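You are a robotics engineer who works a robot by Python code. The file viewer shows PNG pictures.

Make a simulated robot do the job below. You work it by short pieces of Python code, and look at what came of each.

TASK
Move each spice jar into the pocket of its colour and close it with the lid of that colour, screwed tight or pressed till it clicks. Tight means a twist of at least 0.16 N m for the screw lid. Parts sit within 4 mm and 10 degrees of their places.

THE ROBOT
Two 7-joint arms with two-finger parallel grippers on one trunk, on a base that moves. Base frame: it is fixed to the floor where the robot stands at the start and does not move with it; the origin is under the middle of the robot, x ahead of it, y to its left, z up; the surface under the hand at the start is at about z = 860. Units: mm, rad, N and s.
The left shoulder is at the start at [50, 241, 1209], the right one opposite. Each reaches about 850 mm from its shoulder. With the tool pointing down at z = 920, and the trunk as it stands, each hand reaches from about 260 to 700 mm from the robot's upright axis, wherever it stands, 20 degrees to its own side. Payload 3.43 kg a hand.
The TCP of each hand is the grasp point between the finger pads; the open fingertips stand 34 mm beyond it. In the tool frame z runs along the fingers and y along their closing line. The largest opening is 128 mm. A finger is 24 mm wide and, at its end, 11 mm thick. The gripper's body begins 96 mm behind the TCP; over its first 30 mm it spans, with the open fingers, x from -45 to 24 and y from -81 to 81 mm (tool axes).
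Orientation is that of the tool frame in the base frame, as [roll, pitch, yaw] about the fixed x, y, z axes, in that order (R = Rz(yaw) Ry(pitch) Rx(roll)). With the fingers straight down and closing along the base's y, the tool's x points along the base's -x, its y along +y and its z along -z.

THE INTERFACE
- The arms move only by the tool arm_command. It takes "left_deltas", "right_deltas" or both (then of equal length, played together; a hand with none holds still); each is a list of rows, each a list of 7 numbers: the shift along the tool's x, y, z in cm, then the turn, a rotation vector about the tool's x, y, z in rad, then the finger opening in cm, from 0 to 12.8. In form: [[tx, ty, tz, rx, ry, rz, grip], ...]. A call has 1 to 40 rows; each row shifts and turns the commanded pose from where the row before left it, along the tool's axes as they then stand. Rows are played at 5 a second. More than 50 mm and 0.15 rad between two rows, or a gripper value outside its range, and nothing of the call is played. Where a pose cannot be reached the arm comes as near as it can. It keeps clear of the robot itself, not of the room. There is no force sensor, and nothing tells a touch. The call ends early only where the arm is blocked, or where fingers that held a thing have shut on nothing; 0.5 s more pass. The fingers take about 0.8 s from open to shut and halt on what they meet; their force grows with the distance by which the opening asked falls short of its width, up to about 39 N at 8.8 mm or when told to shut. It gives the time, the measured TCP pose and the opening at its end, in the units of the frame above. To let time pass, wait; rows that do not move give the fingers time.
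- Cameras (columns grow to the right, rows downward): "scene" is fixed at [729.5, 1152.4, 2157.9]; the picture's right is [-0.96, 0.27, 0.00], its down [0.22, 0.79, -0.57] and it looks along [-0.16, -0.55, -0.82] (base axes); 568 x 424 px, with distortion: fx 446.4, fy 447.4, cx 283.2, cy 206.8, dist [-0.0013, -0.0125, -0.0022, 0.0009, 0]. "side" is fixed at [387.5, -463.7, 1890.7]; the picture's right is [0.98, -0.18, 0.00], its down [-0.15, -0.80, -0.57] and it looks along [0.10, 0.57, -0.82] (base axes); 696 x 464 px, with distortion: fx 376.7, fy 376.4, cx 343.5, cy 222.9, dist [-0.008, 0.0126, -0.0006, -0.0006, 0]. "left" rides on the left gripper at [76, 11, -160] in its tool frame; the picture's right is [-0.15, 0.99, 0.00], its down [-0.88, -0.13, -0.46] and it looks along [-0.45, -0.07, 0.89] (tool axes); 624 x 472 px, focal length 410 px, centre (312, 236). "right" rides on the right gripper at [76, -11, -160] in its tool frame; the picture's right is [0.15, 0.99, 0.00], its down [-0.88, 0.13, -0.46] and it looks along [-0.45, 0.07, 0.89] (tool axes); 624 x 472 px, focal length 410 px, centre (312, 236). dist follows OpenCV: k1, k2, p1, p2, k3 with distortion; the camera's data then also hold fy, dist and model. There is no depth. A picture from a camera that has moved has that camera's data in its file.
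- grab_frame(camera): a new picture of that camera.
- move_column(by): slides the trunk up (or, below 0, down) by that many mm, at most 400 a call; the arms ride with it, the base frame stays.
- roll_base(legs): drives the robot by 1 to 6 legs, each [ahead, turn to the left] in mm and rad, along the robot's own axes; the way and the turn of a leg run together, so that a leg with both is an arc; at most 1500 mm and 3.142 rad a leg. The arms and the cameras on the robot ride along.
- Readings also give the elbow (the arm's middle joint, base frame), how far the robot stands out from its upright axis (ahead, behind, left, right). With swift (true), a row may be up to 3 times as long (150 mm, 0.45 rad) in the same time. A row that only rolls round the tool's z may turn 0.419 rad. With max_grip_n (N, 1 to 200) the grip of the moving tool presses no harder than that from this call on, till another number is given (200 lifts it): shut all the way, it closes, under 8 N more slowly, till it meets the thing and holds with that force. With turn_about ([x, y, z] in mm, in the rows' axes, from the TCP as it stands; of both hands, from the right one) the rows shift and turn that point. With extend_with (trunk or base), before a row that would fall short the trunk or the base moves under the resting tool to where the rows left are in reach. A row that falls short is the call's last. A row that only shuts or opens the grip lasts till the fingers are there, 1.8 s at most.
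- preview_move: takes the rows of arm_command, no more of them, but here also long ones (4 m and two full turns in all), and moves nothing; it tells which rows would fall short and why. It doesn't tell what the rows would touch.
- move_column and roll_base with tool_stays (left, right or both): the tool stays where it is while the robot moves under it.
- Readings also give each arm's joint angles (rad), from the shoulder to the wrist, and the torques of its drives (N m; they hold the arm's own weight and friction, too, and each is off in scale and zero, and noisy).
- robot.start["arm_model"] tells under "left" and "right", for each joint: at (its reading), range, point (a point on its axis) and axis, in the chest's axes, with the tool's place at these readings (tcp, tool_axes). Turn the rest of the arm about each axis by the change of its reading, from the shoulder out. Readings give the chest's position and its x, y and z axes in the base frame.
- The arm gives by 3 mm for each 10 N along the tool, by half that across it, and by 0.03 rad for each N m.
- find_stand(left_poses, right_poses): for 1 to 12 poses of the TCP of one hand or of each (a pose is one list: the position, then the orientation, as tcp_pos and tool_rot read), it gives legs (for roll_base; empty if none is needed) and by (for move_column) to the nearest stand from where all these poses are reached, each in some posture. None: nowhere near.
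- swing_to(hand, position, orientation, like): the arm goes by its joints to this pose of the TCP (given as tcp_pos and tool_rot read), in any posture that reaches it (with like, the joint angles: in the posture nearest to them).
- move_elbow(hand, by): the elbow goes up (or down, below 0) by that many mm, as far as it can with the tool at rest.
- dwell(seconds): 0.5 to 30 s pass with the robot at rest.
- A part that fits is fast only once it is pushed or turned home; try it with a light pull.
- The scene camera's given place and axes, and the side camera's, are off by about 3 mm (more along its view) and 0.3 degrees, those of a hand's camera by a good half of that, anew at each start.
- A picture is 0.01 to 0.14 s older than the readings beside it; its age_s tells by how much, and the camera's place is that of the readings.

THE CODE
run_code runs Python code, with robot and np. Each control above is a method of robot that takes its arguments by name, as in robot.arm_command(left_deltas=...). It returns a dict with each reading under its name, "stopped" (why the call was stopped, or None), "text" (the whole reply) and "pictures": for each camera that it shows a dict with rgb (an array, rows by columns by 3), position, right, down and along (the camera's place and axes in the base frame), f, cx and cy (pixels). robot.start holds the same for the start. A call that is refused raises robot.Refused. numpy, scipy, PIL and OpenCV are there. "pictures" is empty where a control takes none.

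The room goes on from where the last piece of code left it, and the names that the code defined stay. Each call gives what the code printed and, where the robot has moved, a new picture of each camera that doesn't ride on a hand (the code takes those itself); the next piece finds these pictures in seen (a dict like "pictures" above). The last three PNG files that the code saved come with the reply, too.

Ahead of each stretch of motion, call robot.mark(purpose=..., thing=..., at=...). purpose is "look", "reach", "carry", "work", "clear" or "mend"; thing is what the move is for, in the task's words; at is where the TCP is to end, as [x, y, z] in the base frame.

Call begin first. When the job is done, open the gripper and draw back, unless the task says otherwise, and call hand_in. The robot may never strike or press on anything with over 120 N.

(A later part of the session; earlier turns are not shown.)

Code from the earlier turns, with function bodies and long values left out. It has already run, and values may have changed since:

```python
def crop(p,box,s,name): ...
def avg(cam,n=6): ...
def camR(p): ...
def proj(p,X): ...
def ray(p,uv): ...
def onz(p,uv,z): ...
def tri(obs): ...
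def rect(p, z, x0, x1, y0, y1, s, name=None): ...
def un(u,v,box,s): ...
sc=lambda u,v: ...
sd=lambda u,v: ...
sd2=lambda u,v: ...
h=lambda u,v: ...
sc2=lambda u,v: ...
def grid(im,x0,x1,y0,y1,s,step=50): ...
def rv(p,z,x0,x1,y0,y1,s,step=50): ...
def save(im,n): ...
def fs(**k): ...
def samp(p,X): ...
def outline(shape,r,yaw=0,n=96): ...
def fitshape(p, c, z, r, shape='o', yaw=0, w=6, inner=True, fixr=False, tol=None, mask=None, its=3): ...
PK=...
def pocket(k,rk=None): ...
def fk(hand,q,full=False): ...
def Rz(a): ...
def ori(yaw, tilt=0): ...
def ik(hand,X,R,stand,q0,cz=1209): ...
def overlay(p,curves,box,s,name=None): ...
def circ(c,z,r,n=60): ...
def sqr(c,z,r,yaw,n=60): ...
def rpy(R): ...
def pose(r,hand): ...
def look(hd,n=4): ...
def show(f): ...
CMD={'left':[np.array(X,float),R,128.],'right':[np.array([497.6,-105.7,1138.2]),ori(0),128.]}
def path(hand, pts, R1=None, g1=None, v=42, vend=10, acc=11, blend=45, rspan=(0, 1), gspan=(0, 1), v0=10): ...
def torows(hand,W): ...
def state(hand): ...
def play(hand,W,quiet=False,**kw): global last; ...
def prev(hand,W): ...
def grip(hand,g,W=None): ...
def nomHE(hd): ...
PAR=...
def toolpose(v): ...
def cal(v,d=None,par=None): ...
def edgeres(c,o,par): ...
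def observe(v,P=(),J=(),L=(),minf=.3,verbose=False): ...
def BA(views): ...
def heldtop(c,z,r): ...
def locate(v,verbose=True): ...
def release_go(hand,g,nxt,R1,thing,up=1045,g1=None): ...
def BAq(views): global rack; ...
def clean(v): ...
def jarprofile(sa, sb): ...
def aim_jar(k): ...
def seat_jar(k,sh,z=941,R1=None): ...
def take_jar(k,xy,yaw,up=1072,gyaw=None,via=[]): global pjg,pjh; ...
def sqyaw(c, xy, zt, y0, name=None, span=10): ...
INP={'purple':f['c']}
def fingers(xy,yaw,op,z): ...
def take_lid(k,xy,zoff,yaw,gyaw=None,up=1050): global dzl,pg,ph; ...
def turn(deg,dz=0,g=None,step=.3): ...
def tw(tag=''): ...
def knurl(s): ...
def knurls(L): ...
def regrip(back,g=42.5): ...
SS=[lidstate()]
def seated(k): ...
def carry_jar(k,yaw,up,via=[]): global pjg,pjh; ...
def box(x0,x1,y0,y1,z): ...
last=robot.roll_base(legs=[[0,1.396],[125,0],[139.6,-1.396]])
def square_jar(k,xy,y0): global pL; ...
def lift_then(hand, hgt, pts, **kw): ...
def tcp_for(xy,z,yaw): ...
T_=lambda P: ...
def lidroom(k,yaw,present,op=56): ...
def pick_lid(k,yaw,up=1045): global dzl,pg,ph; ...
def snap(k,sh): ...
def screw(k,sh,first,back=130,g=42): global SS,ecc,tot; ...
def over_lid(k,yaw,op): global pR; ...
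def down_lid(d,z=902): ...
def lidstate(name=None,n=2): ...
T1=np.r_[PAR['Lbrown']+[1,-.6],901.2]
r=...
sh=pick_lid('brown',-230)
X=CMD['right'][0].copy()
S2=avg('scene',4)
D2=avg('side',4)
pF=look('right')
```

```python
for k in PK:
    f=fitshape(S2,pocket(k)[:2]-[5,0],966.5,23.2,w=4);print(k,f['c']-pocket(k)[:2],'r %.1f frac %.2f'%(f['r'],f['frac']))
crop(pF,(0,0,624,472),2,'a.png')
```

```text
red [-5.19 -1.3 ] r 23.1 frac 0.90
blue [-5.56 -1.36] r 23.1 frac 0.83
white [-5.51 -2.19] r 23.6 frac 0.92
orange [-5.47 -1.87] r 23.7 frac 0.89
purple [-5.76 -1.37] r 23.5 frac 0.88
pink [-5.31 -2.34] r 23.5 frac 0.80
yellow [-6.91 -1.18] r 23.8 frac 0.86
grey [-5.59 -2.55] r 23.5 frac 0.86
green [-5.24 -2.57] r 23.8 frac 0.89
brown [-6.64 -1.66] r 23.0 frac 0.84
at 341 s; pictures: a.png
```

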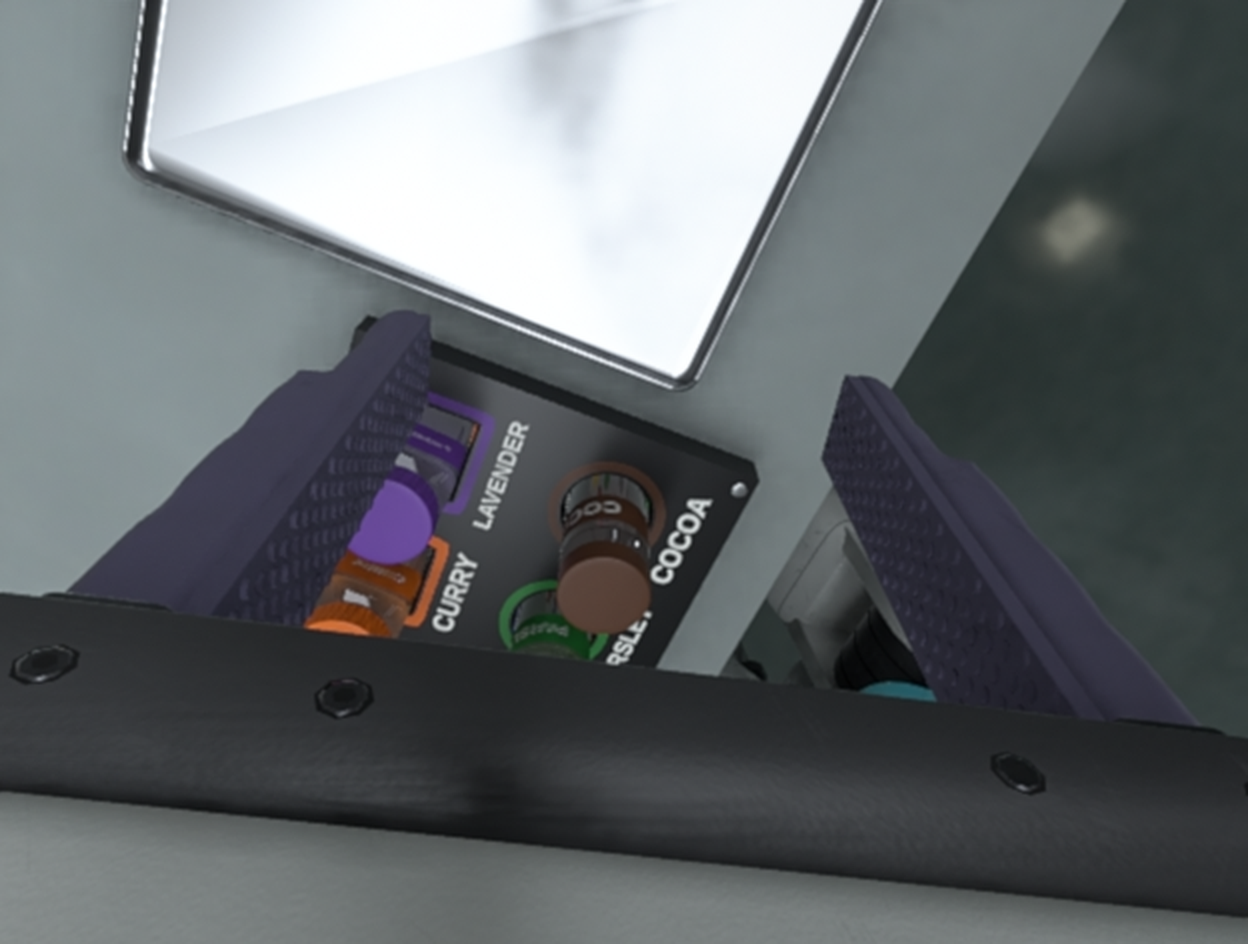

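Request:
hand_in()

```text
Handed in.
```

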